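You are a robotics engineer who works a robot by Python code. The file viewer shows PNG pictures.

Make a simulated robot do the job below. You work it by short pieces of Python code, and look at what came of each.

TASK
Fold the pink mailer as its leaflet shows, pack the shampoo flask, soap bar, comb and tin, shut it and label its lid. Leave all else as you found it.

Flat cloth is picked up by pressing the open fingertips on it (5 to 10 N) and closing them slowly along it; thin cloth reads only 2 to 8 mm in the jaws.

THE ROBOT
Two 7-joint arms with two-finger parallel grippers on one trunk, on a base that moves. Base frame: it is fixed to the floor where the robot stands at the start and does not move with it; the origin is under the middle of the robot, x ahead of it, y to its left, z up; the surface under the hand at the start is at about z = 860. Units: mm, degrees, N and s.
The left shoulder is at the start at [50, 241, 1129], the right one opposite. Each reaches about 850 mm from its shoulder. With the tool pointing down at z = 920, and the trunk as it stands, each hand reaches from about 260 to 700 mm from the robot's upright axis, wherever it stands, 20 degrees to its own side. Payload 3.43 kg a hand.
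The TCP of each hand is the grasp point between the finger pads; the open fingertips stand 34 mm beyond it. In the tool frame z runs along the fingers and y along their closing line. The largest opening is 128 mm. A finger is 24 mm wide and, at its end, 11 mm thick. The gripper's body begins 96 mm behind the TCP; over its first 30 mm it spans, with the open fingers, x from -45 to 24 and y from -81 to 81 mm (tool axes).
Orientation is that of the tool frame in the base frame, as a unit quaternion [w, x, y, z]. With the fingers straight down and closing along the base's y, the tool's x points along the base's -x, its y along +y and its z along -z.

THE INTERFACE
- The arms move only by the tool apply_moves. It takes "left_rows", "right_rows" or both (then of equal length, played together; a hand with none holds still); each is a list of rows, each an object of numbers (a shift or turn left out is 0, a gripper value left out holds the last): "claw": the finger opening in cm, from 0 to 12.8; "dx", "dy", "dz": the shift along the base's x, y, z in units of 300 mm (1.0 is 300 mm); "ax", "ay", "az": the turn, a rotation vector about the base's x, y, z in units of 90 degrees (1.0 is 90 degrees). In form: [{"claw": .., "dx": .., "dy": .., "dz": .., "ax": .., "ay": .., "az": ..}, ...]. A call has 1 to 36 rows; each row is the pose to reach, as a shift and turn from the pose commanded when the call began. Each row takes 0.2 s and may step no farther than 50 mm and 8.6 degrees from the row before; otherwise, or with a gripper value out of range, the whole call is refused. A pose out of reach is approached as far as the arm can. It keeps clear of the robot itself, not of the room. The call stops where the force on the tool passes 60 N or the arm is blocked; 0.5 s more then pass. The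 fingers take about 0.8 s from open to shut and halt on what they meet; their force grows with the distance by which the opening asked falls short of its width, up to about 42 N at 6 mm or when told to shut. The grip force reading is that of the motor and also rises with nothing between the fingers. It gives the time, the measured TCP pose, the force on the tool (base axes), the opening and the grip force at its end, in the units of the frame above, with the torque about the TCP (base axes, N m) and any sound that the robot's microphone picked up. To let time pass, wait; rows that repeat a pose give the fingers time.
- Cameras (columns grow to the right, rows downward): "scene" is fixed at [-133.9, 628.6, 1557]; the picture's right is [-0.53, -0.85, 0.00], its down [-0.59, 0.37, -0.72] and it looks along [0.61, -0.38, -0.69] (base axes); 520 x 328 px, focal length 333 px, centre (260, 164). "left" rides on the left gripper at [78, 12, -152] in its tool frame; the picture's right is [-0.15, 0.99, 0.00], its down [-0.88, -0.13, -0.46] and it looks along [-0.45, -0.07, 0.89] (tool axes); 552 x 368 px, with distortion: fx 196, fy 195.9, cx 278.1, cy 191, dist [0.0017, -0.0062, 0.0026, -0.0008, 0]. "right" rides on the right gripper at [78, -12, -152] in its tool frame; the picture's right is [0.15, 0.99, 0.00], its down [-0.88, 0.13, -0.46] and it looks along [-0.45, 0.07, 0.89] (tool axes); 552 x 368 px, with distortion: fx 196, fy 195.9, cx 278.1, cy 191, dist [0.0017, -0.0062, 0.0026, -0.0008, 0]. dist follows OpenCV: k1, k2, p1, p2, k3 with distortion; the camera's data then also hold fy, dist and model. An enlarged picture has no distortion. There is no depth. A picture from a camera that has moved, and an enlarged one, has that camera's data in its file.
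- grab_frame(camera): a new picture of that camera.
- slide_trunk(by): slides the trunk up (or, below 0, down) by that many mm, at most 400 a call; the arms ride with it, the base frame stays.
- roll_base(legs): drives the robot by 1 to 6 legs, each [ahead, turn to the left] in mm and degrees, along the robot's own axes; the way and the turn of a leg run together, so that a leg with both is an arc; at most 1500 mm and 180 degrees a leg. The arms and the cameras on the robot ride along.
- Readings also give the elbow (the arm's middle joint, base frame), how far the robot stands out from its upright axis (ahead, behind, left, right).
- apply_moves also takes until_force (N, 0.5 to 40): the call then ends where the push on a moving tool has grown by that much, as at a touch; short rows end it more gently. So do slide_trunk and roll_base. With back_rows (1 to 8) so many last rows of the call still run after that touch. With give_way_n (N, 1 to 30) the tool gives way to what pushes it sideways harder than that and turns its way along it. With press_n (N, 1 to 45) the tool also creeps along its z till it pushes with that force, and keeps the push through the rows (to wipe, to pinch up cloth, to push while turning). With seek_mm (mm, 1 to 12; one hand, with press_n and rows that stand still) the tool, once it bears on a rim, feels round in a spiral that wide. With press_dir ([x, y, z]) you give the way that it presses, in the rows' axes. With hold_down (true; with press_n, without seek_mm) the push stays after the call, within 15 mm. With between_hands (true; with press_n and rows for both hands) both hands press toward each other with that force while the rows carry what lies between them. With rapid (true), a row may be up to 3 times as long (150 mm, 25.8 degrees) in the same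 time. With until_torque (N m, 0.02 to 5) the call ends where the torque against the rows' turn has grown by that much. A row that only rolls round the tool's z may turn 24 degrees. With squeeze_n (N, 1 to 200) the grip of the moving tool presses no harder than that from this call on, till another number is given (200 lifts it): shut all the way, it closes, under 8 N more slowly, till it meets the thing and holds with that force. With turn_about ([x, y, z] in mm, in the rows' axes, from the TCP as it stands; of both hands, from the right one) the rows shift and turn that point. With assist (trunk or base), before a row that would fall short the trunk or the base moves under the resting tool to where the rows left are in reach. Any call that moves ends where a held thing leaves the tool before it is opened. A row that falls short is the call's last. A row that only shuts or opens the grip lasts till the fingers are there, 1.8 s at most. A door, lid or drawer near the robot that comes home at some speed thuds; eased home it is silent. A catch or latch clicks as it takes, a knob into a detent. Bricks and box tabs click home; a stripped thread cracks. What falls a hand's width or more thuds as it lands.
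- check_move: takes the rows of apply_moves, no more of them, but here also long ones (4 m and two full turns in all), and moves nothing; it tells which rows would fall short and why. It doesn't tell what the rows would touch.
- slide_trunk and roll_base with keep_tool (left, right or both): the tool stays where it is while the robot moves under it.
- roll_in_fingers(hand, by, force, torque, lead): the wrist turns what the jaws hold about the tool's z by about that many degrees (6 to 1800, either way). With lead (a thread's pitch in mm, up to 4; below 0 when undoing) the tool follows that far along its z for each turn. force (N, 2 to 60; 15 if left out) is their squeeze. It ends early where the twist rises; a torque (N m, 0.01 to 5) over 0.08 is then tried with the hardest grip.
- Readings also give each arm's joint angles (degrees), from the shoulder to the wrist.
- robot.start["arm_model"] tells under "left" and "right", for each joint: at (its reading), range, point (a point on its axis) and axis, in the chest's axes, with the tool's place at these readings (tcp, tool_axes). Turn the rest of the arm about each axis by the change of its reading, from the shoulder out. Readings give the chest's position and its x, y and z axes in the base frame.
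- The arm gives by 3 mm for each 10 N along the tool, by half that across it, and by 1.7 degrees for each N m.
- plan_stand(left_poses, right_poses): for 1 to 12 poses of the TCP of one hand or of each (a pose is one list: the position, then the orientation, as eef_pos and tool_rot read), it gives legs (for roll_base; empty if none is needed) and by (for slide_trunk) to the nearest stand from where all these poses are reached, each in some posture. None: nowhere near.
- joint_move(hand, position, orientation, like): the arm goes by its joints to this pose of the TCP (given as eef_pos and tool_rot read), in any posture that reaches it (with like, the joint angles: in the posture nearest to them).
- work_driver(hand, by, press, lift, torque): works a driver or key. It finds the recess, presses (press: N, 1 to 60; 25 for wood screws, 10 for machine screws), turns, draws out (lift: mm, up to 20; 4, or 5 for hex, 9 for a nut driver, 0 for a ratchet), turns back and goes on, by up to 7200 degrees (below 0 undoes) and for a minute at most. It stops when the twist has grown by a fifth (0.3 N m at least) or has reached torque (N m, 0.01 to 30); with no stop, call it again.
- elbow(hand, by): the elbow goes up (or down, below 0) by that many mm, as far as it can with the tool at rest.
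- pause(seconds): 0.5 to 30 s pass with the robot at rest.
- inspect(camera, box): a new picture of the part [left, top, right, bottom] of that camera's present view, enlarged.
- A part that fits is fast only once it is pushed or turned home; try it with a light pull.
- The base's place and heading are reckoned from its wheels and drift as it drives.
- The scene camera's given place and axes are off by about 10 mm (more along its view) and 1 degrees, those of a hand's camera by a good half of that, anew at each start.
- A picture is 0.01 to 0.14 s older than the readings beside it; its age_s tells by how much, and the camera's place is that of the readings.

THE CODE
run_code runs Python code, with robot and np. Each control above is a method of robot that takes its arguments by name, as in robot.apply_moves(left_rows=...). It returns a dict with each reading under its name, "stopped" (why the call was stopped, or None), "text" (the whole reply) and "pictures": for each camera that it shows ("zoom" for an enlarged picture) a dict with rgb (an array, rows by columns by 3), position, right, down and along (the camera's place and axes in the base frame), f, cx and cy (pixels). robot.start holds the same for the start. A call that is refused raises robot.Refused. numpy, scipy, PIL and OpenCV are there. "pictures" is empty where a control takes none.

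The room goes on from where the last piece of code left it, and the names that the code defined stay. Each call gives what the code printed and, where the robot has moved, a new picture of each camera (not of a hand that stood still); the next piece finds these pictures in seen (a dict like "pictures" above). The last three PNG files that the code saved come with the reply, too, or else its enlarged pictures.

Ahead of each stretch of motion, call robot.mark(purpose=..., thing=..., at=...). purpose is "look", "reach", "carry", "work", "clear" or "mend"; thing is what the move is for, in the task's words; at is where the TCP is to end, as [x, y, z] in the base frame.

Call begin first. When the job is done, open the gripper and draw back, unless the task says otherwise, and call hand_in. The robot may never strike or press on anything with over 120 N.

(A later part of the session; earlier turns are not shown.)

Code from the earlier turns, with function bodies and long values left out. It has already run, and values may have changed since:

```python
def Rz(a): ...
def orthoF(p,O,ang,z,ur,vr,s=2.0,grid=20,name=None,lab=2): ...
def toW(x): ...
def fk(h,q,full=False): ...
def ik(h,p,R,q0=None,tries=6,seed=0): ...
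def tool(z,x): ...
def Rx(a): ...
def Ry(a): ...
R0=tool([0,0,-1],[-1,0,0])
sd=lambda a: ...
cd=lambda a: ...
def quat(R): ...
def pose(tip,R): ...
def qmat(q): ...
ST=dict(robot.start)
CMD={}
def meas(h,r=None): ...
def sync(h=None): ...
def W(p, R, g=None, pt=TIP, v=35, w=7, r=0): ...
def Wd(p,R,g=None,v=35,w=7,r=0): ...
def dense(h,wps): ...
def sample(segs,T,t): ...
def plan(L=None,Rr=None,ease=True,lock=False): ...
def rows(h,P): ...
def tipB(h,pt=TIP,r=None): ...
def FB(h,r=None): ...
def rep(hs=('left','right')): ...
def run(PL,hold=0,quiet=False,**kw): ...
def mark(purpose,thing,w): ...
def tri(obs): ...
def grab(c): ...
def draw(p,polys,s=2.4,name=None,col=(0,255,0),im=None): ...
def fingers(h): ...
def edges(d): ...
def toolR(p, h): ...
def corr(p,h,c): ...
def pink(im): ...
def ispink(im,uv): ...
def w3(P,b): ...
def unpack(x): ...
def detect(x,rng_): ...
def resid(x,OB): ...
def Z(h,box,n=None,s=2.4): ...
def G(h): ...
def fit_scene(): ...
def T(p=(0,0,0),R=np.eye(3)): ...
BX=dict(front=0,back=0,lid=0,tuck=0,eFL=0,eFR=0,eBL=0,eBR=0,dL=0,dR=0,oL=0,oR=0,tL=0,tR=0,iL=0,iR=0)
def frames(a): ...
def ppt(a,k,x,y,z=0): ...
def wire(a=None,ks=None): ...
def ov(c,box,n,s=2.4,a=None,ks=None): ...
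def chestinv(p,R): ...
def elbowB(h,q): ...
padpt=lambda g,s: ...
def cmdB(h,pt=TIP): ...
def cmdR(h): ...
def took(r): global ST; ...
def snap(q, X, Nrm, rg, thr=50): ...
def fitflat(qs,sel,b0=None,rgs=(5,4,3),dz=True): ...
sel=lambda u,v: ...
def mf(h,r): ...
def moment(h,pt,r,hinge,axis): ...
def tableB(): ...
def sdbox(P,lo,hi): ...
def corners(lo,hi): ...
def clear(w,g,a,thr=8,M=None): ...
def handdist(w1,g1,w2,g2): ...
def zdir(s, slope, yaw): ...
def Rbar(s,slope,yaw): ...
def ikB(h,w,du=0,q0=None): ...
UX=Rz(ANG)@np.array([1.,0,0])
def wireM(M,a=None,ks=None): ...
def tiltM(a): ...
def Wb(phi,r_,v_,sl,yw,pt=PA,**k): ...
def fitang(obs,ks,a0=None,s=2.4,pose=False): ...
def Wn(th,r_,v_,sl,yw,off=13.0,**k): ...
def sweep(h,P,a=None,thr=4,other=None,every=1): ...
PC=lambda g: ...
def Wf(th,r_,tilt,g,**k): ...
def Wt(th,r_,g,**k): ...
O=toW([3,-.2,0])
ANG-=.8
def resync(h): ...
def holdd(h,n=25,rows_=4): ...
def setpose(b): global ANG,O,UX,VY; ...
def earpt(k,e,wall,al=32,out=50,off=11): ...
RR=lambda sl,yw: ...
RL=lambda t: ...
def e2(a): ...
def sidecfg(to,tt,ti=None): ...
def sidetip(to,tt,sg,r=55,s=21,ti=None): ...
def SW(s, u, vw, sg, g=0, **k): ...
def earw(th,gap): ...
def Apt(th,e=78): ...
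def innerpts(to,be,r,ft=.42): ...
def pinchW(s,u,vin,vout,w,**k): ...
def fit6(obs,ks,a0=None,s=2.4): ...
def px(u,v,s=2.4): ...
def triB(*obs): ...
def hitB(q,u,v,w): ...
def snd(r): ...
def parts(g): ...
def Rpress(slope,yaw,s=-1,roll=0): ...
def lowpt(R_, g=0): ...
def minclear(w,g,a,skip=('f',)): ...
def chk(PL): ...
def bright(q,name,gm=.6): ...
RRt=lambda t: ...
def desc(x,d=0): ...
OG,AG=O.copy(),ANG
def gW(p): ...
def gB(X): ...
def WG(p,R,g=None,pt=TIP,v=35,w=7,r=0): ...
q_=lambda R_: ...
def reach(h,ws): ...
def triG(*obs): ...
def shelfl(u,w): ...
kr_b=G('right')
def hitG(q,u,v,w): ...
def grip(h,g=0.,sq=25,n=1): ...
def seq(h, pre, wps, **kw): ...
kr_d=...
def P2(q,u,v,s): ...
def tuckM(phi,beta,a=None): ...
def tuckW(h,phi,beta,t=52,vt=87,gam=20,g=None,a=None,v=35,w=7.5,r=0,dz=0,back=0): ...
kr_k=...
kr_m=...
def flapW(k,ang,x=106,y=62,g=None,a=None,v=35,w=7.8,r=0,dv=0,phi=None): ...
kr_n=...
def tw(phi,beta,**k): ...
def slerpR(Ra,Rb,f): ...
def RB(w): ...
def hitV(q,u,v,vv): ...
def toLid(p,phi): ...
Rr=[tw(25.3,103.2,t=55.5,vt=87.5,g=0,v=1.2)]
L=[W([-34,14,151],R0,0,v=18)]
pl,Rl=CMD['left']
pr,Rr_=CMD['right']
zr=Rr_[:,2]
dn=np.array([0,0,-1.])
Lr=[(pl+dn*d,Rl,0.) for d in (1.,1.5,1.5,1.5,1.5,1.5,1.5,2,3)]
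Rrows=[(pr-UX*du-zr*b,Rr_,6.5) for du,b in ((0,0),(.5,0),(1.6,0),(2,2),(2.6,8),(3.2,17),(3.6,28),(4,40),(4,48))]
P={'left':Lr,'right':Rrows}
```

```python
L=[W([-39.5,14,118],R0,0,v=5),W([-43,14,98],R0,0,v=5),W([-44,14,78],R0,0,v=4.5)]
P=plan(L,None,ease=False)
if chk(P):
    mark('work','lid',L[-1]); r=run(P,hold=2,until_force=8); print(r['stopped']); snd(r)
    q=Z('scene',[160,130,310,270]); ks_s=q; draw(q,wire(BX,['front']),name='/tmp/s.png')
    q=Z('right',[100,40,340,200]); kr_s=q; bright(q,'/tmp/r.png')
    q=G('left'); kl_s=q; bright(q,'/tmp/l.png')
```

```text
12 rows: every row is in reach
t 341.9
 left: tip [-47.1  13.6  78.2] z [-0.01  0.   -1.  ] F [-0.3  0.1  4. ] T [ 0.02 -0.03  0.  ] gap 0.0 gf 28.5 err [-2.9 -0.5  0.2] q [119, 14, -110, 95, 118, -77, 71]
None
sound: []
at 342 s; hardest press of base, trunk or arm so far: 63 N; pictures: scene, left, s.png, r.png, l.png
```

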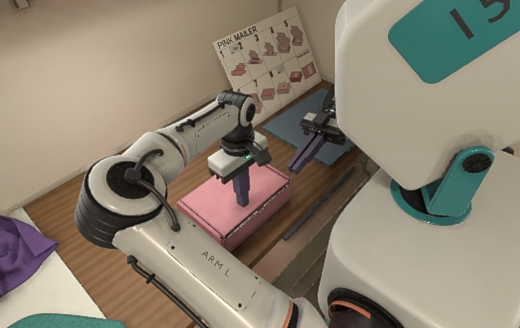

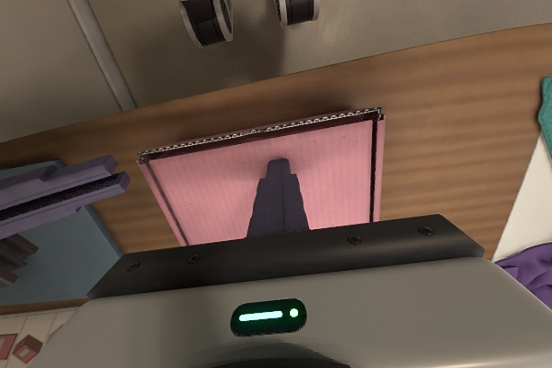

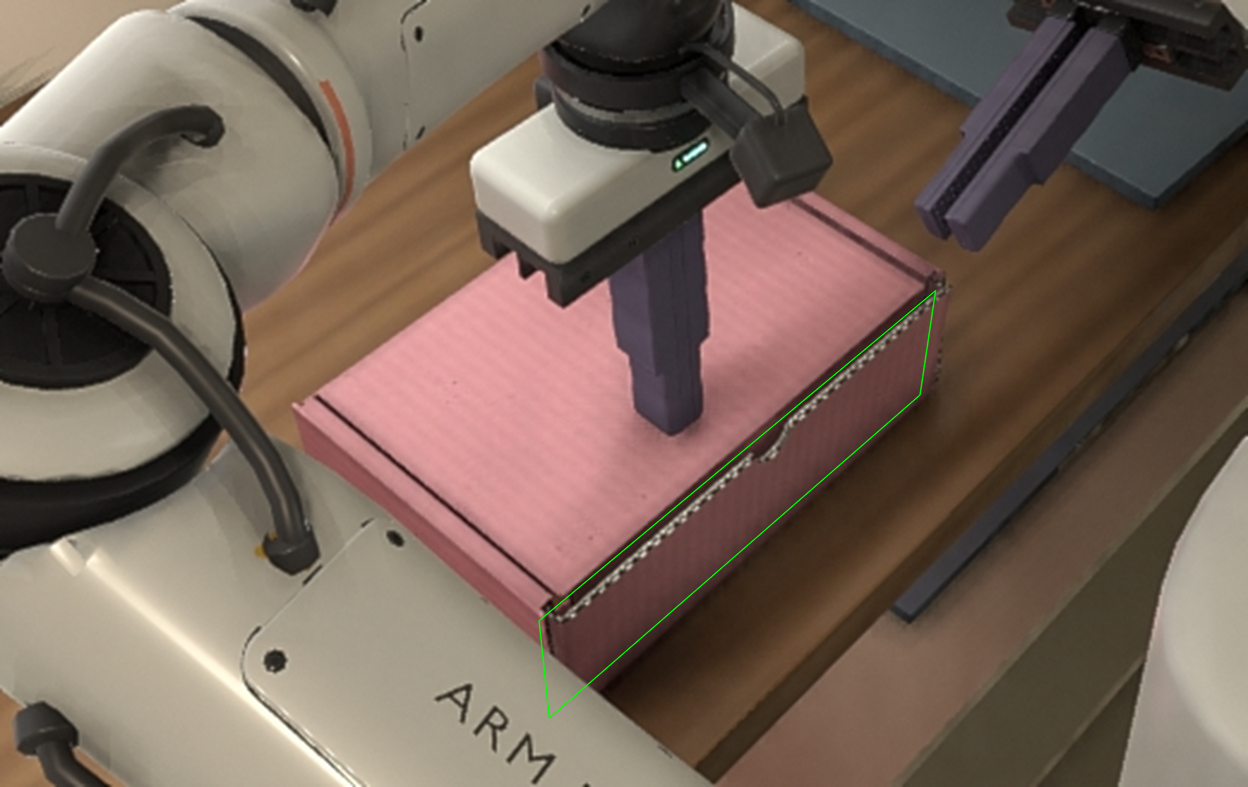

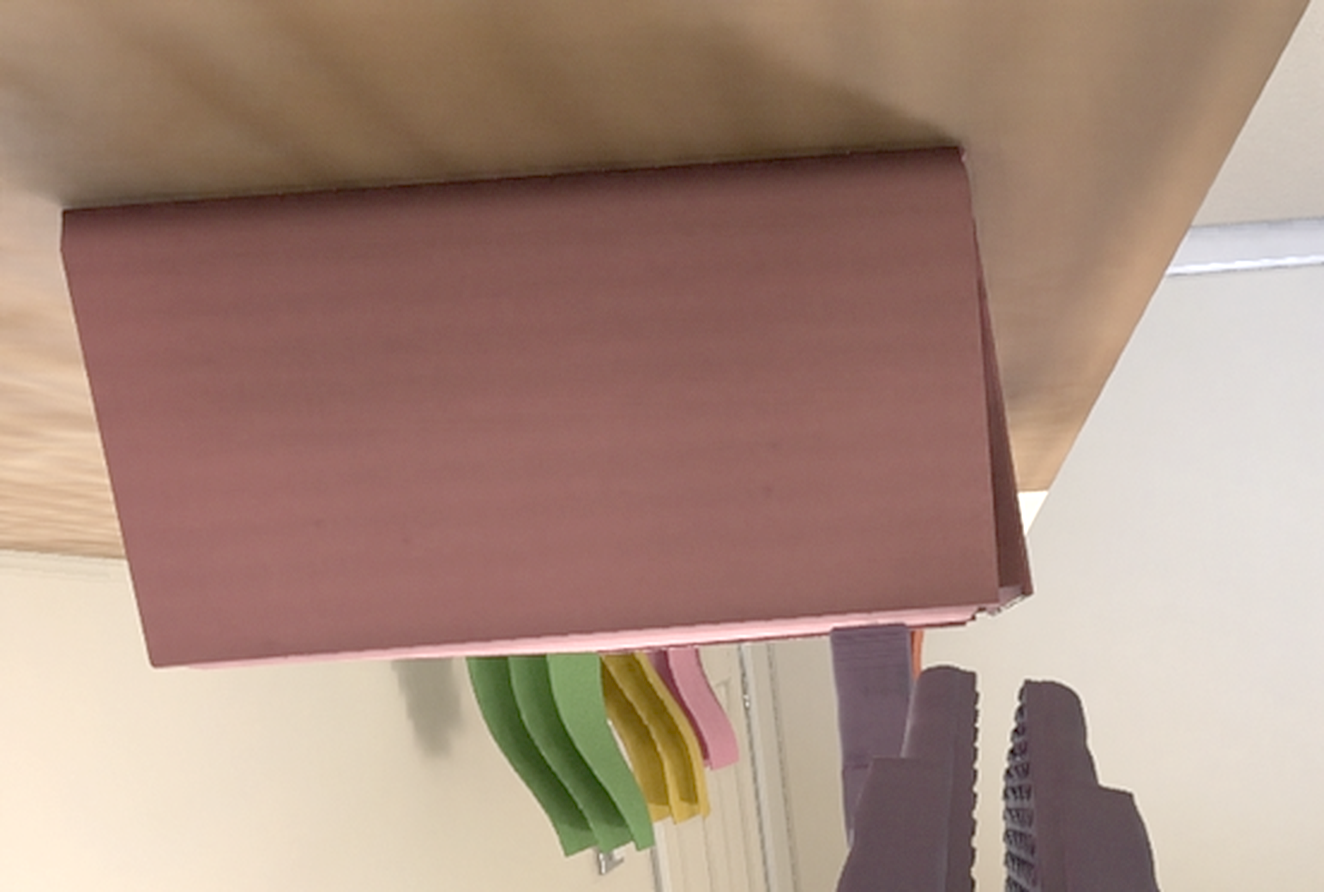

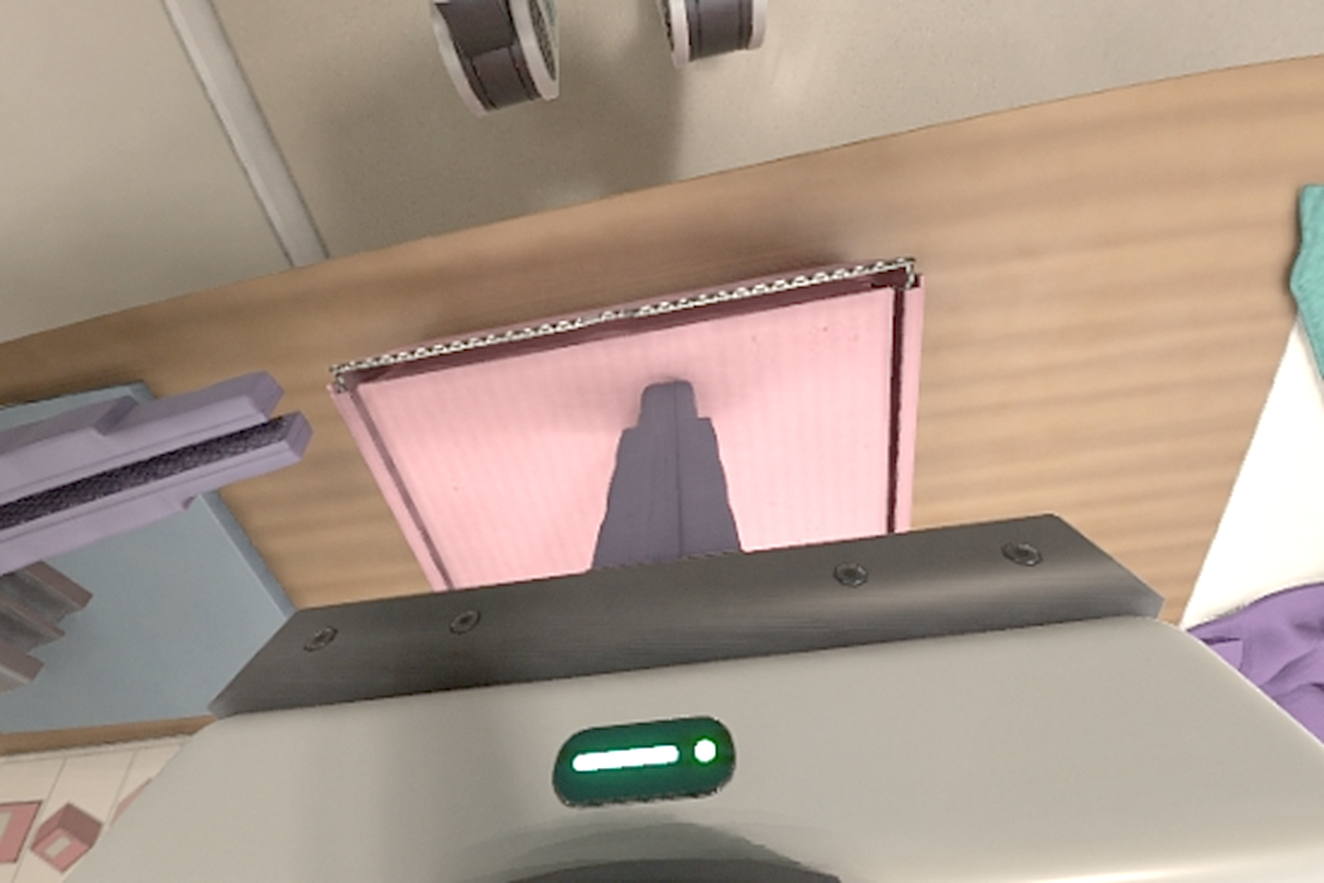

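```python
bright(kr_d,'/tmp/r1.png'); bright(kr_k,'/tmp/r2.png'); bright(kr_n,'/tmp/r3.png')
print(gB(kr_d['position']),gB(kr_k['position']),gB(kr_n['position']),gB(kr_m['position']))
```

```text
[ -21.62829029 -412.12076877  259.6814612 ] [ 210.78091759 -248.03648546  397.57789666] [-111.98510328 -101.53572168  247.38456262] [ 57.51218938 -88.53793195 417.56339406]
at 342 s; hardest press of base, trunk or arm so far: 63 N; pictures: r1.png, r2.png, r3.png
```

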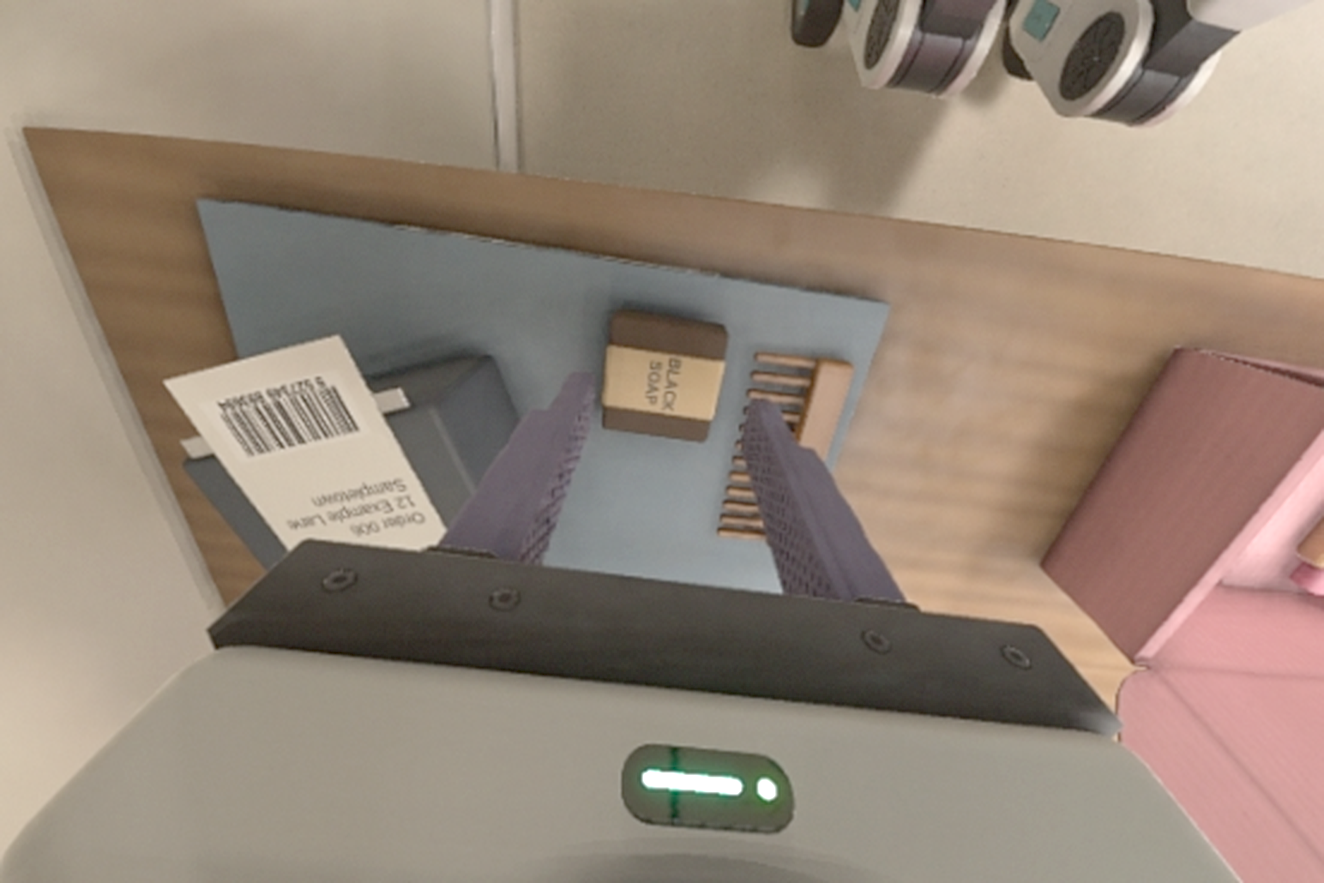

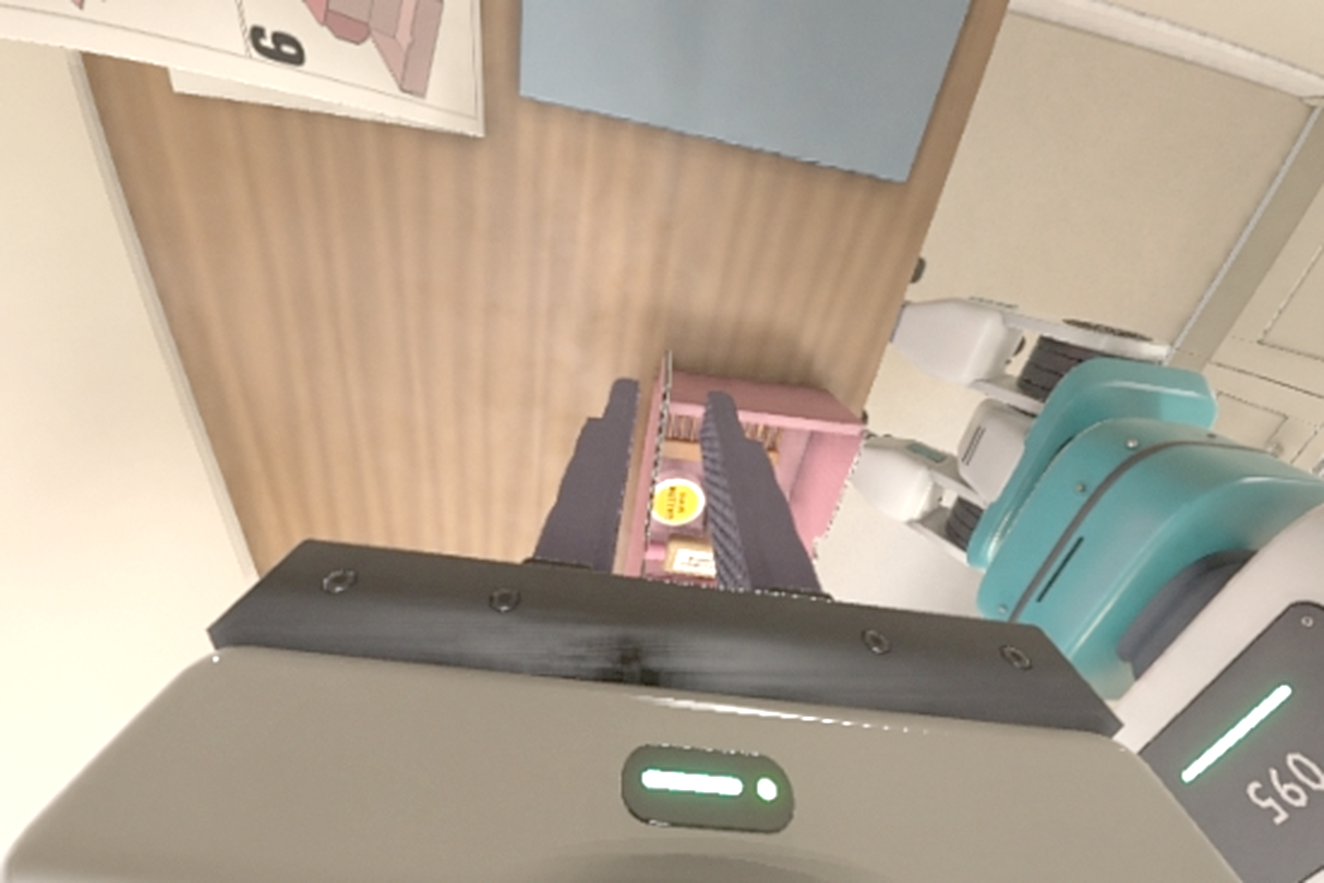

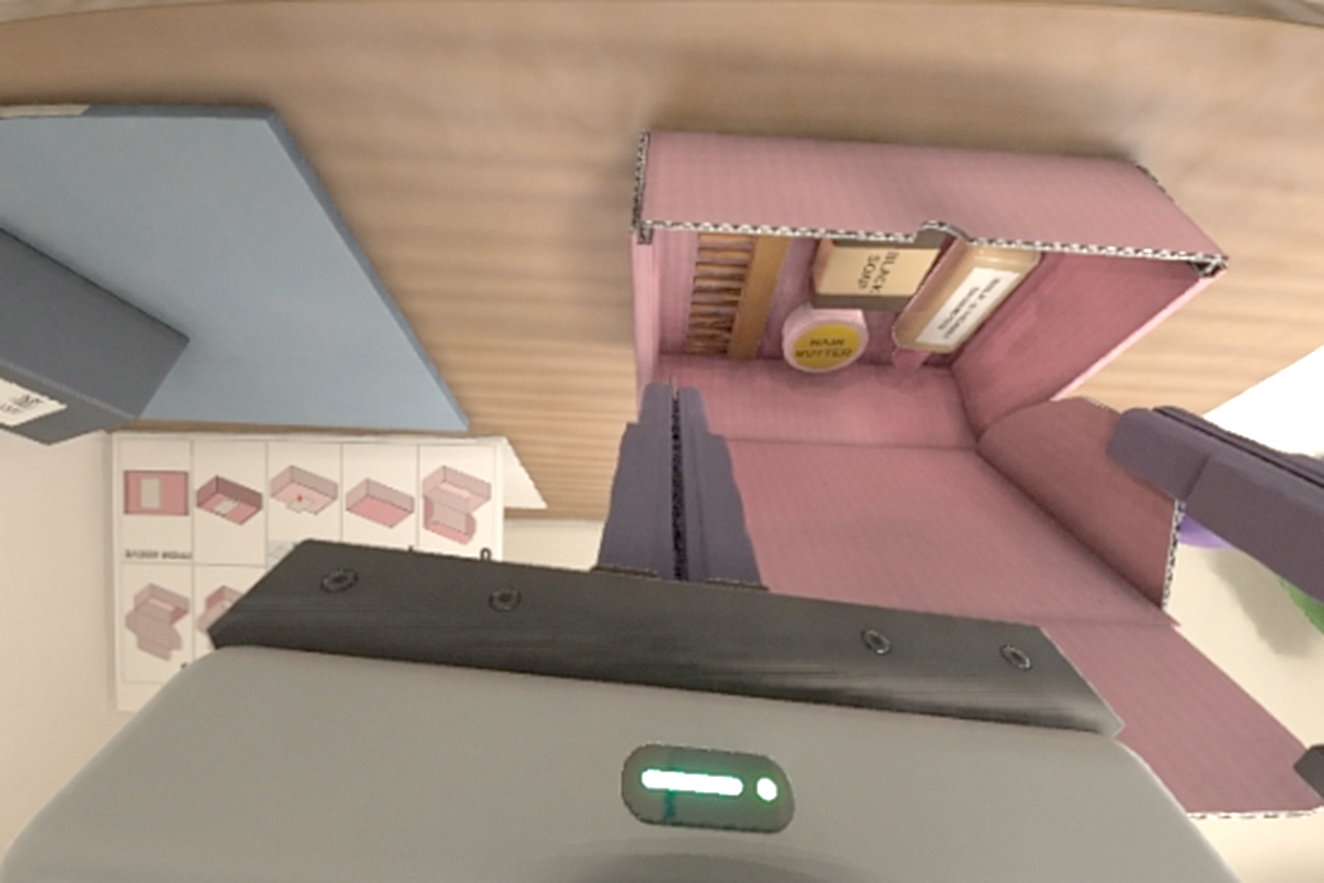

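```python
print('skirting',hitG(kr_d,519,170,-860),hitG(kr_d,517,10,-860),hitG(kr_k,1010,12,-860),hitG(kr_k,1305,98,-860),'top',hitG(kr_d,495,165,-760))
print('table',hitG(kr_d,24,128,2),hitG(kr_d,225,610,2),hitG(kr_d,1000,228,2))
print('label near-left',triG((kr_d,338,336),(kr_m,33,293)),' bar',triG((kr_d,400,388),(kr_m,70,317)))
for w_ in (85,88,91):
    A,B=hitG(kr_d,338,336,w_),hitG(kr_d,163,381,w_); print(w_,A.round(1),B.round(1),np.linalg.norm(A-B).round(1),np.degrees(np.arctan2(*( (B-A)[[0,1]]*[1,-1]))).round(1))
print('far corners',triG((kr_m,158,428),(kr_b,507,313)),triG((kr_m,93,470),(kr_b,313,296)))
print('bar',hitG(kr_d,400,388,86).round(1),hitG(kr_d,410,407,86).round(1),hitG(kr_d,182,440,86).round(1))
orthoF(kr_d,OG,AG,88,(0,200),(-650,-450),s=5,grid=10,name='/tmp/o1.png');
```

```text
skirting [ -50.61251556 -722.52003682 -860.        ] [-301.53591263 -723.49731928 -860.        ] [-556.601234   -733.78949295 -860.        ] [-1401.19946308  -764.74987498  -860.        ] top [ -50.26695125 -738.61353579 -760.        ]
table [ -19.3194992  -712.48010773    2.        ] [ 285.68572231 -706.22512208    2.        ] [ -35.67034704 -248.70458345    2.        ]
label near-left (array([  36. , -528.5,   83.1]), [0.5, 0.5])  bar (array([  54. , -507.8,   84.5]), [0.2, 0.2])
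85 [  35.8 -527.6   85. ] [  62.4 -598.8   85. ] 76.0 20.5
88 [  34.8 -525.6   88. ] [  61.  -595.6   88. ] 74.7 20.5
91 [  33.8 -523.6   91. ] [  59.5 -592.4   91. ] 73.4 20.5
far corners (array([ 139.9, -484.3,   86.7]), [1.5, 1.5]) (array([ 167.3, -555. ,   86.9]), [0.7, 0.7])
bar [  53.2 -506.9   86. ] [  60.8 -504.    86. ] [  87.7 -599.    86. ]
at 342 s; hardest press of base, trunk or arm so far: 63 N; pictures: o1.png
```

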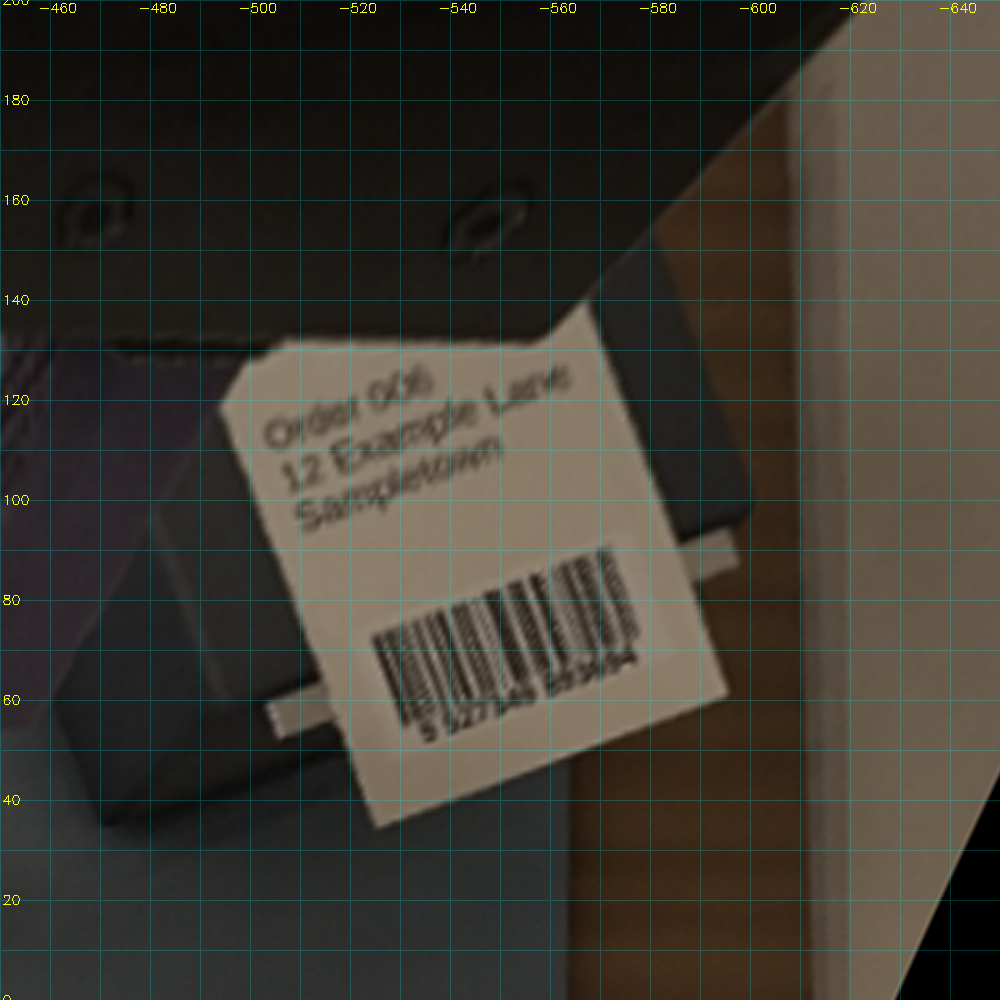

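```python
def Rh(psi,al=0.,side=1):
    # level tool: z at yaw psi, nose down by al, camera to the left (side=1)
    z=Rz(psi)@Ry(al)@np.array([1.,0,0]); x=side*(Rz(psi)@np.array([0,1.,0])); return np.c_[x,np.cross(z,x),z]
print(Rh(0,10).round(2))
orthoF(kl_s,O,ANG,80,(-110,60),(-150,150),s=4,grid=10,name='/tmp/o1.png')
orthoF(ks_s,O,ANG,80,(-110,110),(-150,150),s=4,grid=10,name='/tmp/o2.png')
def pose(w): return [float(x) for x in np.r_[w['p'],quat(w['R'])]]
pick=WG([65,-553,85.5],Rh(12,0)); pre=WG([20,-563,88],Rh(12,0)); place=W([-38,-20,95],Rh(-8.5,9)); out=W([-90,-12,104],Rh(-8.5,9))
Lp=[W([25,-25,80],Ry(-10)@R0),W([-45,-25,80],R0)]
for du in (0,60,100,130):
    print(du,[ikB('right',w,du=-du if 0 else du,q0=[20,35,0,110,100,-60,0])[:2] for w in (pick,place,out)],[ikB('left',w,du=du)[:2] for w in Lp])
r=robot.plan_stand(left_poses=[pose(w) for w in Lp],right_poses=[pose(w) for w in (pre,pick,place,out)]); print(r['text'] if isinstance(r,dict) and 'text' in r else r)
```

```text
[[ 0.    0.17  0.98]
 [ 1.   -0.    0.  ]
 [ 0.    0.98 -0.17]]
0 [(0.0, [-20, 24, 59, 101, 109, -59, 22]), (0.0, [-7, -10, -63, 123, -80, -76, 137]), (0.0, [-17, -12, -70, 125, -91, -75, 138])] [(0.0, [108, 8, -99, 85, 99, -83, 73]), (0.0, [108, 9, -97, 90, 108, -86, 77])]
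60 [(0.0, [-26, 19, 67, 104, 114, -65, 20]), (0.0, [-19, -9, -70, 126, -92, -75, 140]), (0.0, [-21, -7, -80, 126, -100, -82, 141])] [(0.0, [110, 11, -98, 98, 99, -83, 85]), (0.0, [110, 11, -96, 103, 109, -84, 87])]
100 [(0.0, [-28, 16, 73, 105, 117, -71, 19]), (0.0, [-28, -8, -74, 127, -102, -72, 143]), (0.0, [-24, -5, -86, 125, -106, -86, 144])] [(0.0, [112, 11, -97, 106, 100, -82, 92]), (0.0, [112, 11, -95, 110, 110, -82, 94])]
130 [(0.0, [-30, 13, 77, 105, 119, -74, 18]), (0.0, [-29, -5, -79, 126, -105, -77, 145]), (0.0, [-34, -4, -87, 124, -114, -82, 148])] [(0.0, [114, 11, -97, 112, 101, -81, 97]), (0.0, [113, 11, -94, 115, 111, -81, 100])]
legs: [[0.0, -45.0], [-106.1, 0.0], [0.0, 15.0]]
by: 0.0
at 342 s; hardest press of base, trunk or arm so far: 63 N; pictures: scene, o1.png, o2.png
```

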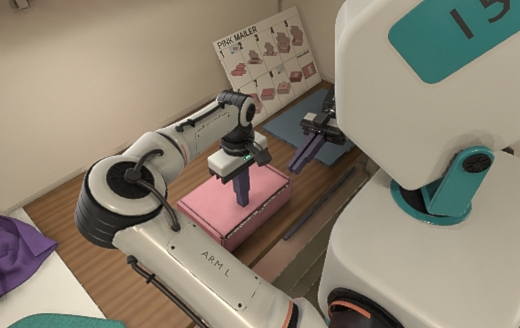

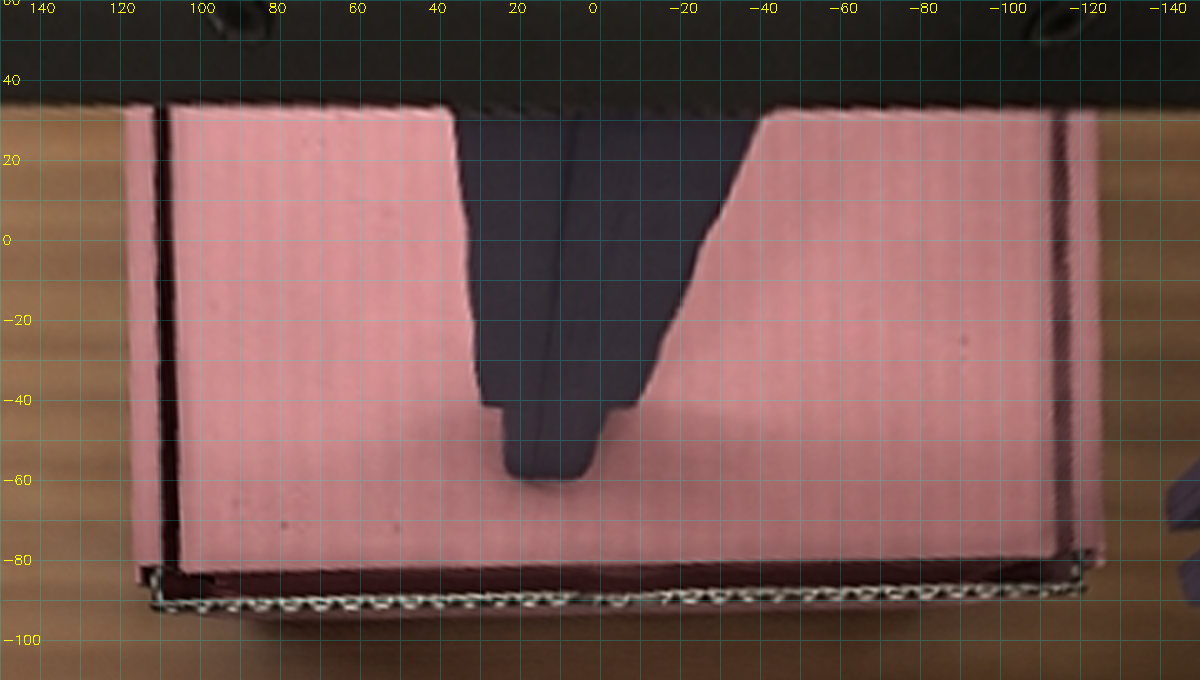

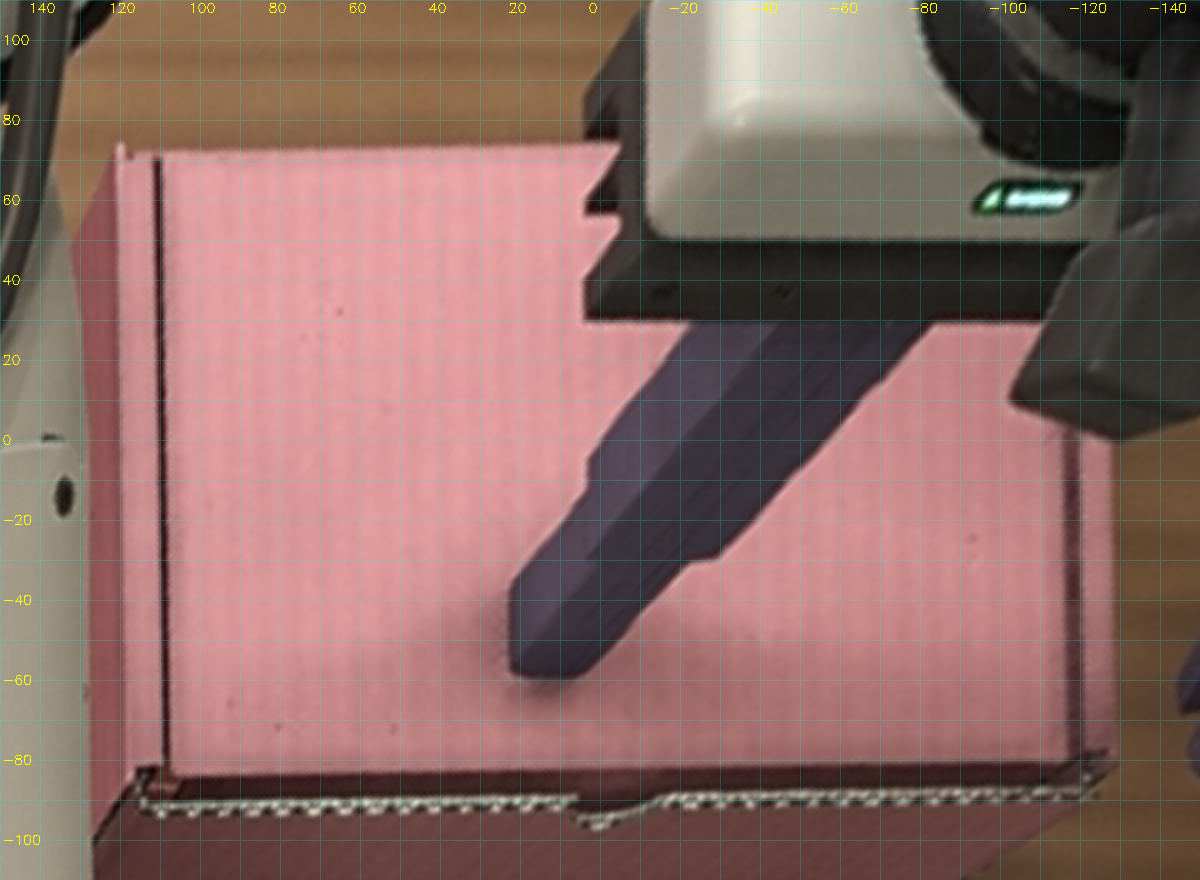

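```python
setpose(np.r_[toW([-4.5,-4,0])[:2],ANG+1.1]); O[2]=861.5; BX.update(lid=tuckM(-1,0)[2],tuck=88)
print(ANG-AG, ST['robot x, y, heading'] if 'robot x, y, heading' in ST else None)
hd=np.array([np.cos(np.radians(16.8)),np.sin(np.radians(16.8)),0])
def sh(w,d): return dict(w,p=w['p']+d*hd)
for rel in (-8.5,-4):
  pick=WG([65,-555,85.5],Rh(20.5+rel,0)); pre=WG([20,-565,88],Rh(20.5+rel,0)); place=W([-38,-18,95],Rh(rel,9)); out=W([-85,-14,104],Rh(rel,9))
  Lp=[W([25,-22,80],Ry(-20)@R0),W([-45,-22,80],Ry(-10)@R0)]
  for d in (80,120,160,200):
    r=robot.plan_stand(left_poses=[pose(sh(w,d)) for w in Lp],right_poses=[pose(sh(w,d)) for w in (pre,pick,place,out)])
    print(rel,d,r['text'].replace('\n',' ')[:80],[ikB('right',sh(w,d),q0=q0)[:2] for w,q0 in ((pick,[20,35,0,100,100,-50,0]),(place,[40,10,-40,110,-60,-60,130]),(out,[40,10,-40,110,-60,-60,130]))],[ikB('left',sh(w,d))[1][3] for w in Lp])
```

```text
0.9000000000000004 [-70.0, 263.3, 16.8]
-8.5 80 legs: [] by: -100.0 [(0.0, [-14, 33, 46, 93, 110, -48, 21]), (0.0, [11, -6, -57, 117, -64, -80, 139]), (0.0, [4, -8, -62, 122, -71, -82, 137])] [77, 83]
-8.5 120 legs: [[0.0, 45.0], [-106.1, 0.0], [0.0, -45.0]] by: 0.0 [(0.0, [-8, 36, 39, 88, 109, -45, 20]), (0.0, [17, -6, -54, 111, -58, -79, 141]), (0.0, [11, -7, -58, 117, -64, -82, 138])] [65, 72]
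-8.5 160 legs: None by: None [(0.0, [1, 38, 33, 82, 107, -44, 20]), (0.0, [23, -6, -51, 105, -54, -77, 143]), (0.0, [17, -7, -55, 112, -59, -81, 140])] [49, 59]
-8.5 200 legs: [[0.0, -90.0], [75.0, 0.0], [0.0, 90.0]] by: 0.0 [(0.0, [9, 40, 26, 75, 108, -42, 17]), (0.0, [28, -6, -49, 98, -50, -75, 146]), (0.0, [23, -6, -52, 106, -54, -79, 142])] [21, 40]
-4 80 legs: [] by: -100.0 [(0.0, [-10, 34, 46, 88, 111, -56, 18]), (0.0, [9, -4, -55, 120, -60, -76, 137]), (0.0, [3, -5, -61, 126, -67, -78, 134])] [77, 83]
-4 120 legs: None by: None [(0.0, [-2, 36, 41, 83, 109, -54, 18]), (0.0, [15, -4, -52, 115, -54, -75, 138]), (0.0, [9, -5, -56, 121, -60, -78, 135])] [65, 72]
-4 160 legs: None by: None [(0.0, [2, 41, 31, 76, 114, -49, 14]), (0.0, [21, -3, -49, 109, -50, -73, 140]), (0.0, [16, -4, -53, 116, -55, -77, 137])] [49, 59]
-4 200 legs: None by: None [(0.0, [12, 42, 25, 68, 112, -48, 12]), (0.0, [26, -3, -47, 102, -46, -70, 142]), (0.0, [21, -4, -50, 110, -50, -75, 139])] [21, 40]
at 342 s; hardest press of base, trunk or arm so far: 63 N; pictures: scene
```

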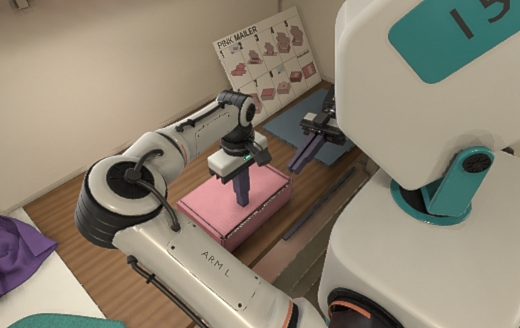

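```python
RX=np.array([-70.,263.3,0]); HD=16.8
def virt(w,back,left,turn):
    # the pose as it would stand to the robot after such a base move
    c=RX+Rz(HD)@np.array([-back,left,0]); Rm=Rz(-turn)
    return dict(w,p=Rm@(w['p']-c)+RX,R=Rm@w['R'])
def trypath(h,ws):
    Ps=[(w['p'],w['R'],20.) for w in ws]
    return robot.check_move(**{h+'_rows':rows(h,Ps)})['text']
rel=-6
def labpath(rel):
    return [WG([-20,-400,130],slerpR(Rz(-AG)@CMD['right'][1],Rh(20.5+rel),.6)),WG([15,-560,92],Rh(20.5+rel)),WG([65,-555,85.5],Rh(20.5+rel)),WG([45,-550,115],Rh(20.5+rel)),
            WG([45,-380,125],Rh(10+rel,3)),WG([45,-200,125],Rh(4+rel,6)),W([-38,-18,120],Rh(rel,9)),W([-38,-18,95],Rh(rel,9)),W([-85,-14,104],Rh(rel,9))]
for b,l,t in [(100,0,0),(150,0,0),(200,0,0),(120,60,0),(120,120,0),(100,0,-15),(150,0,15),(120,40,15)]:
    print((b,l,t),trypath('right',[virt(w,b,l,t) for w in labpath(rel)])[:330]); 
```

```text
(100, 0, 0) every row is in reach
(150, 0, 0) every row is in reach
(200, 0, 0) right hand would fall short: row 7, 8 (row 7: the arm would meet the other arm; short by 37.0 mm and 1.0 degrees; another posture of the arm reaches the last pose; with assist the robot looks for a place from which the rows are in reach)
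(120, 60, 0) right hand would fall short: row 7, 8, 9 (row 7: joint 1, 5 at its end (1 is at the shoulder); short by 177.0 mm and 4.0 degrees; another posture of the arm reaches the last pose; with assist the robot looks for a place from which the rows are in reach)
(120, 120, 0) right hand would fall short: row 7, 8, 9 (row 7: joint 1, 5 at its end (1 is at the shoulder); short by 128.0 mm and 3.0 degrees; another posture of the arm reaches the last pose; with assist the robot looks for a place from which the rows are in reach)
(100, 0, -15) every row is in reach
(150, 0, 15) right hand would fall short: row 6, 7 (row 6: joint 4 at its end (1 is at the shoulder); short by 80.0 mm and 3.0 degrees; another posture of the arm reaches the last pose; with assist the robot looks for a place from which the rows are in reach)
(120, 40, 15) right hand would fall short: row 6, 7, 8, 9 (row 6: joint 4 at its end (1 is at the shoulder); short by 98.0 mm and 4.0 degrees; another posture of the arm reaches the last pose; with assist the robot looks for a place from which the rows are in reach)
at 342 s; hardest press of base, trunk or arm so far: 63 N; pictures: scene
```

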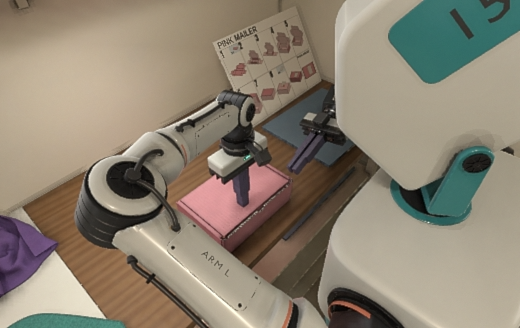

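```python
def densify(h,ws,n=34):
    sv=CMD[h]; P=plan(ws if h=='left' else None,ws if h=='right' else None)[h]; idx=np.unique(np.linspace(0,len(P)-1,min(len(P),n)).round().astype(int))
    return robot.check_move(**{h+'_rows':rows(h,[P[i] for i in idx])})['text']
def labpath(rel,al=10,hh=125):
    return [WG([-20,-400,130],slerpR(Rz(-AG)@CMD['right'][1],Rh(20.5+rel),.6)),WG([15,-560,92],Rh(20.5+rel)),WG([65,-555,85.5],Rh(20.5+rel)),WG([45,-550,115],Rh(20.5+rel,3)),
            WG([45,-380,hh],Rh(10+rel,al)),WG([45,-200,hh],Rh(4+rel,al)),W([-38,-18,115],Rh(rel,al)),W([-38,-18,95],Rh(rel,9)),W([-75,-14,102],Rh(rel,9))]
for b in (0,50,90,120,140):
    for rel,al in ((-6,10),(-3,15)):
        print(b,rel,al,densify('right',[virt(w,b,0,0) for w in labpath(rel,al)])[:200])
for b in (90,120,140):
    print(b,[ikB('left',virt(w,b,0,0))[:2] for w in (W([35,-20,80],R0),W([35,-20,80],Rz(-25)@Ry(-15)@R0),W([35,-20,80],Ry(-15)@R0),W([-45,-20,80],R0))])
```

```text
0 -6 10 right hand would fall short: row 22, 23, 24, 25, 26, 27, 28, 29, 30, 31, 32, 33, 34 (row 22: joint 4 at its end (1 is at the shoulder); short by 24.0 mm and 2.0 degrees; no clear posture reaches the l
0 -3 15 right hand would fall short: row 22, 23, 24, 25, 26, 27, 28, 29, 30, 31, 32, 33, 34 (row 22: joint 4 at its end (1 is at the shoulder); short by 29.0 mm and 2.0 degrees; no clear posture reaches the l
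50 -6 10 right hand would fall short: row 23, 24, 25, 26, 27, 28, 29, 30, 31, 32, 33, 34 (row 23: joint 4 at its end (1 is at the shoulder); short by 32.0 mm and 1.0 degrees; no clear posture reaches the last 
50 -3 15 right hand would fall short: row 23, 24, 25, 26, 27, 28, 29, 30, 31, 32, 33, 34 (row 23: joint 4 at its end (1 is at the shoulder); short by 35.0 mm and 1.0 degrees; no clear posture reaches the last 
90 -6 10 right hand would fall short: row 24, 25, 26, 27, 28, 29, 30, 31, 32, 33, 34 (row 24: joint 4 at its end (1 is at the shoulder); short by 16.0 mm and 1.0 degrees; another posture of the arm reaches the
90 -3 15 right hand would fall short: row 24, 25, 26, 27, 28, 29, 30, 31, 32, 33, 34 (row 24: joint 4 at its end (1 is at the shoulder); short by 24.0 mm and 1.0 degrees; another posture of the arm reaches the
120 -6 10 right hand would fall short: row 29 (row 29: the arm would meet the robot's body; short by 21.0 mm and 0.0 degrees; another posture of the arm reaches the last pose; with assist the robot looks for a 
120 -3 15 every row is in reach
140 -6 10 every row is in reach
140 -3 15 every row is in reach
90 [(0.0, [98, -12, -89, 27, 95, -97, 39]), (0.0, [102, 7, -96, 67, 94, -78, 34]), (0.0, [103, 2, -97, 64, 91, -83, 61]), (0.0, [105, 3, -98, 67, 107, -90, 62])]
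120 [(13.9, [98, -21, -95, 8, 99, -95, 28]), (0.0, [100, 3, -95, 56, 94, -79, 27]), (0.0, [103, -2, -99, 52, 94, -81, 53]), (0.0, [102, 0, -95, 56, 103, -92, 55])]
140 [(28.1, [98, -20, -94, 8, 98, -93, 27]), (0.0, [99, -1, -93, 46, 94, -80, 22]), (0.0, [99, -6, -93, 43, 88, -84, 48]), (0.0, [101, -4, -95, 47, 103, -93, 50])]
at 342 s; hardest press of base, trunk or arm so far: 63 N; pictures: scene
```

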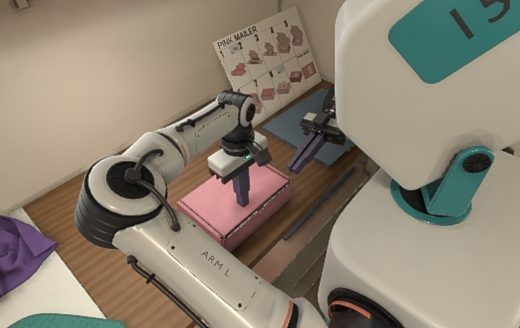

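```python
p,R=CMD['left']
P={'left':[(p+np.array([0,0,d]),R,0.) for d in (3,8,16,30,46,52)]}
mark('clear','lid',P['left'][-1][0]); r=run(P); snd(r)
q=Z('scene',[160,130,310,270]); ks_s=q; draw(q,wire(BX,['front']),name='/tmp/s.png')
q=Z('right',[100,40,340,200]); kr_s=q; bright(q,'/tmp/r.png')
q=G('left'); kl_s=q; bright(q,'/tmp/l.png')
```

```text
t 343.5
 left: tip [-40.5  17.8 129.5] z [-0.01  0.   -1.  ] F [ 0.7 -0.1  0.8] T [-0.01  0.01  0.  ] gap 0.0 gf 29.2 err [-1.1 -1.1 -0.5] q [123, 14, -107, 92, 122, -82, 69]
sound: []
at 344 s; hardest press of base, trunk or arm so far: 63 N; pictures: scene, left, s.png, r.png, l.png
```

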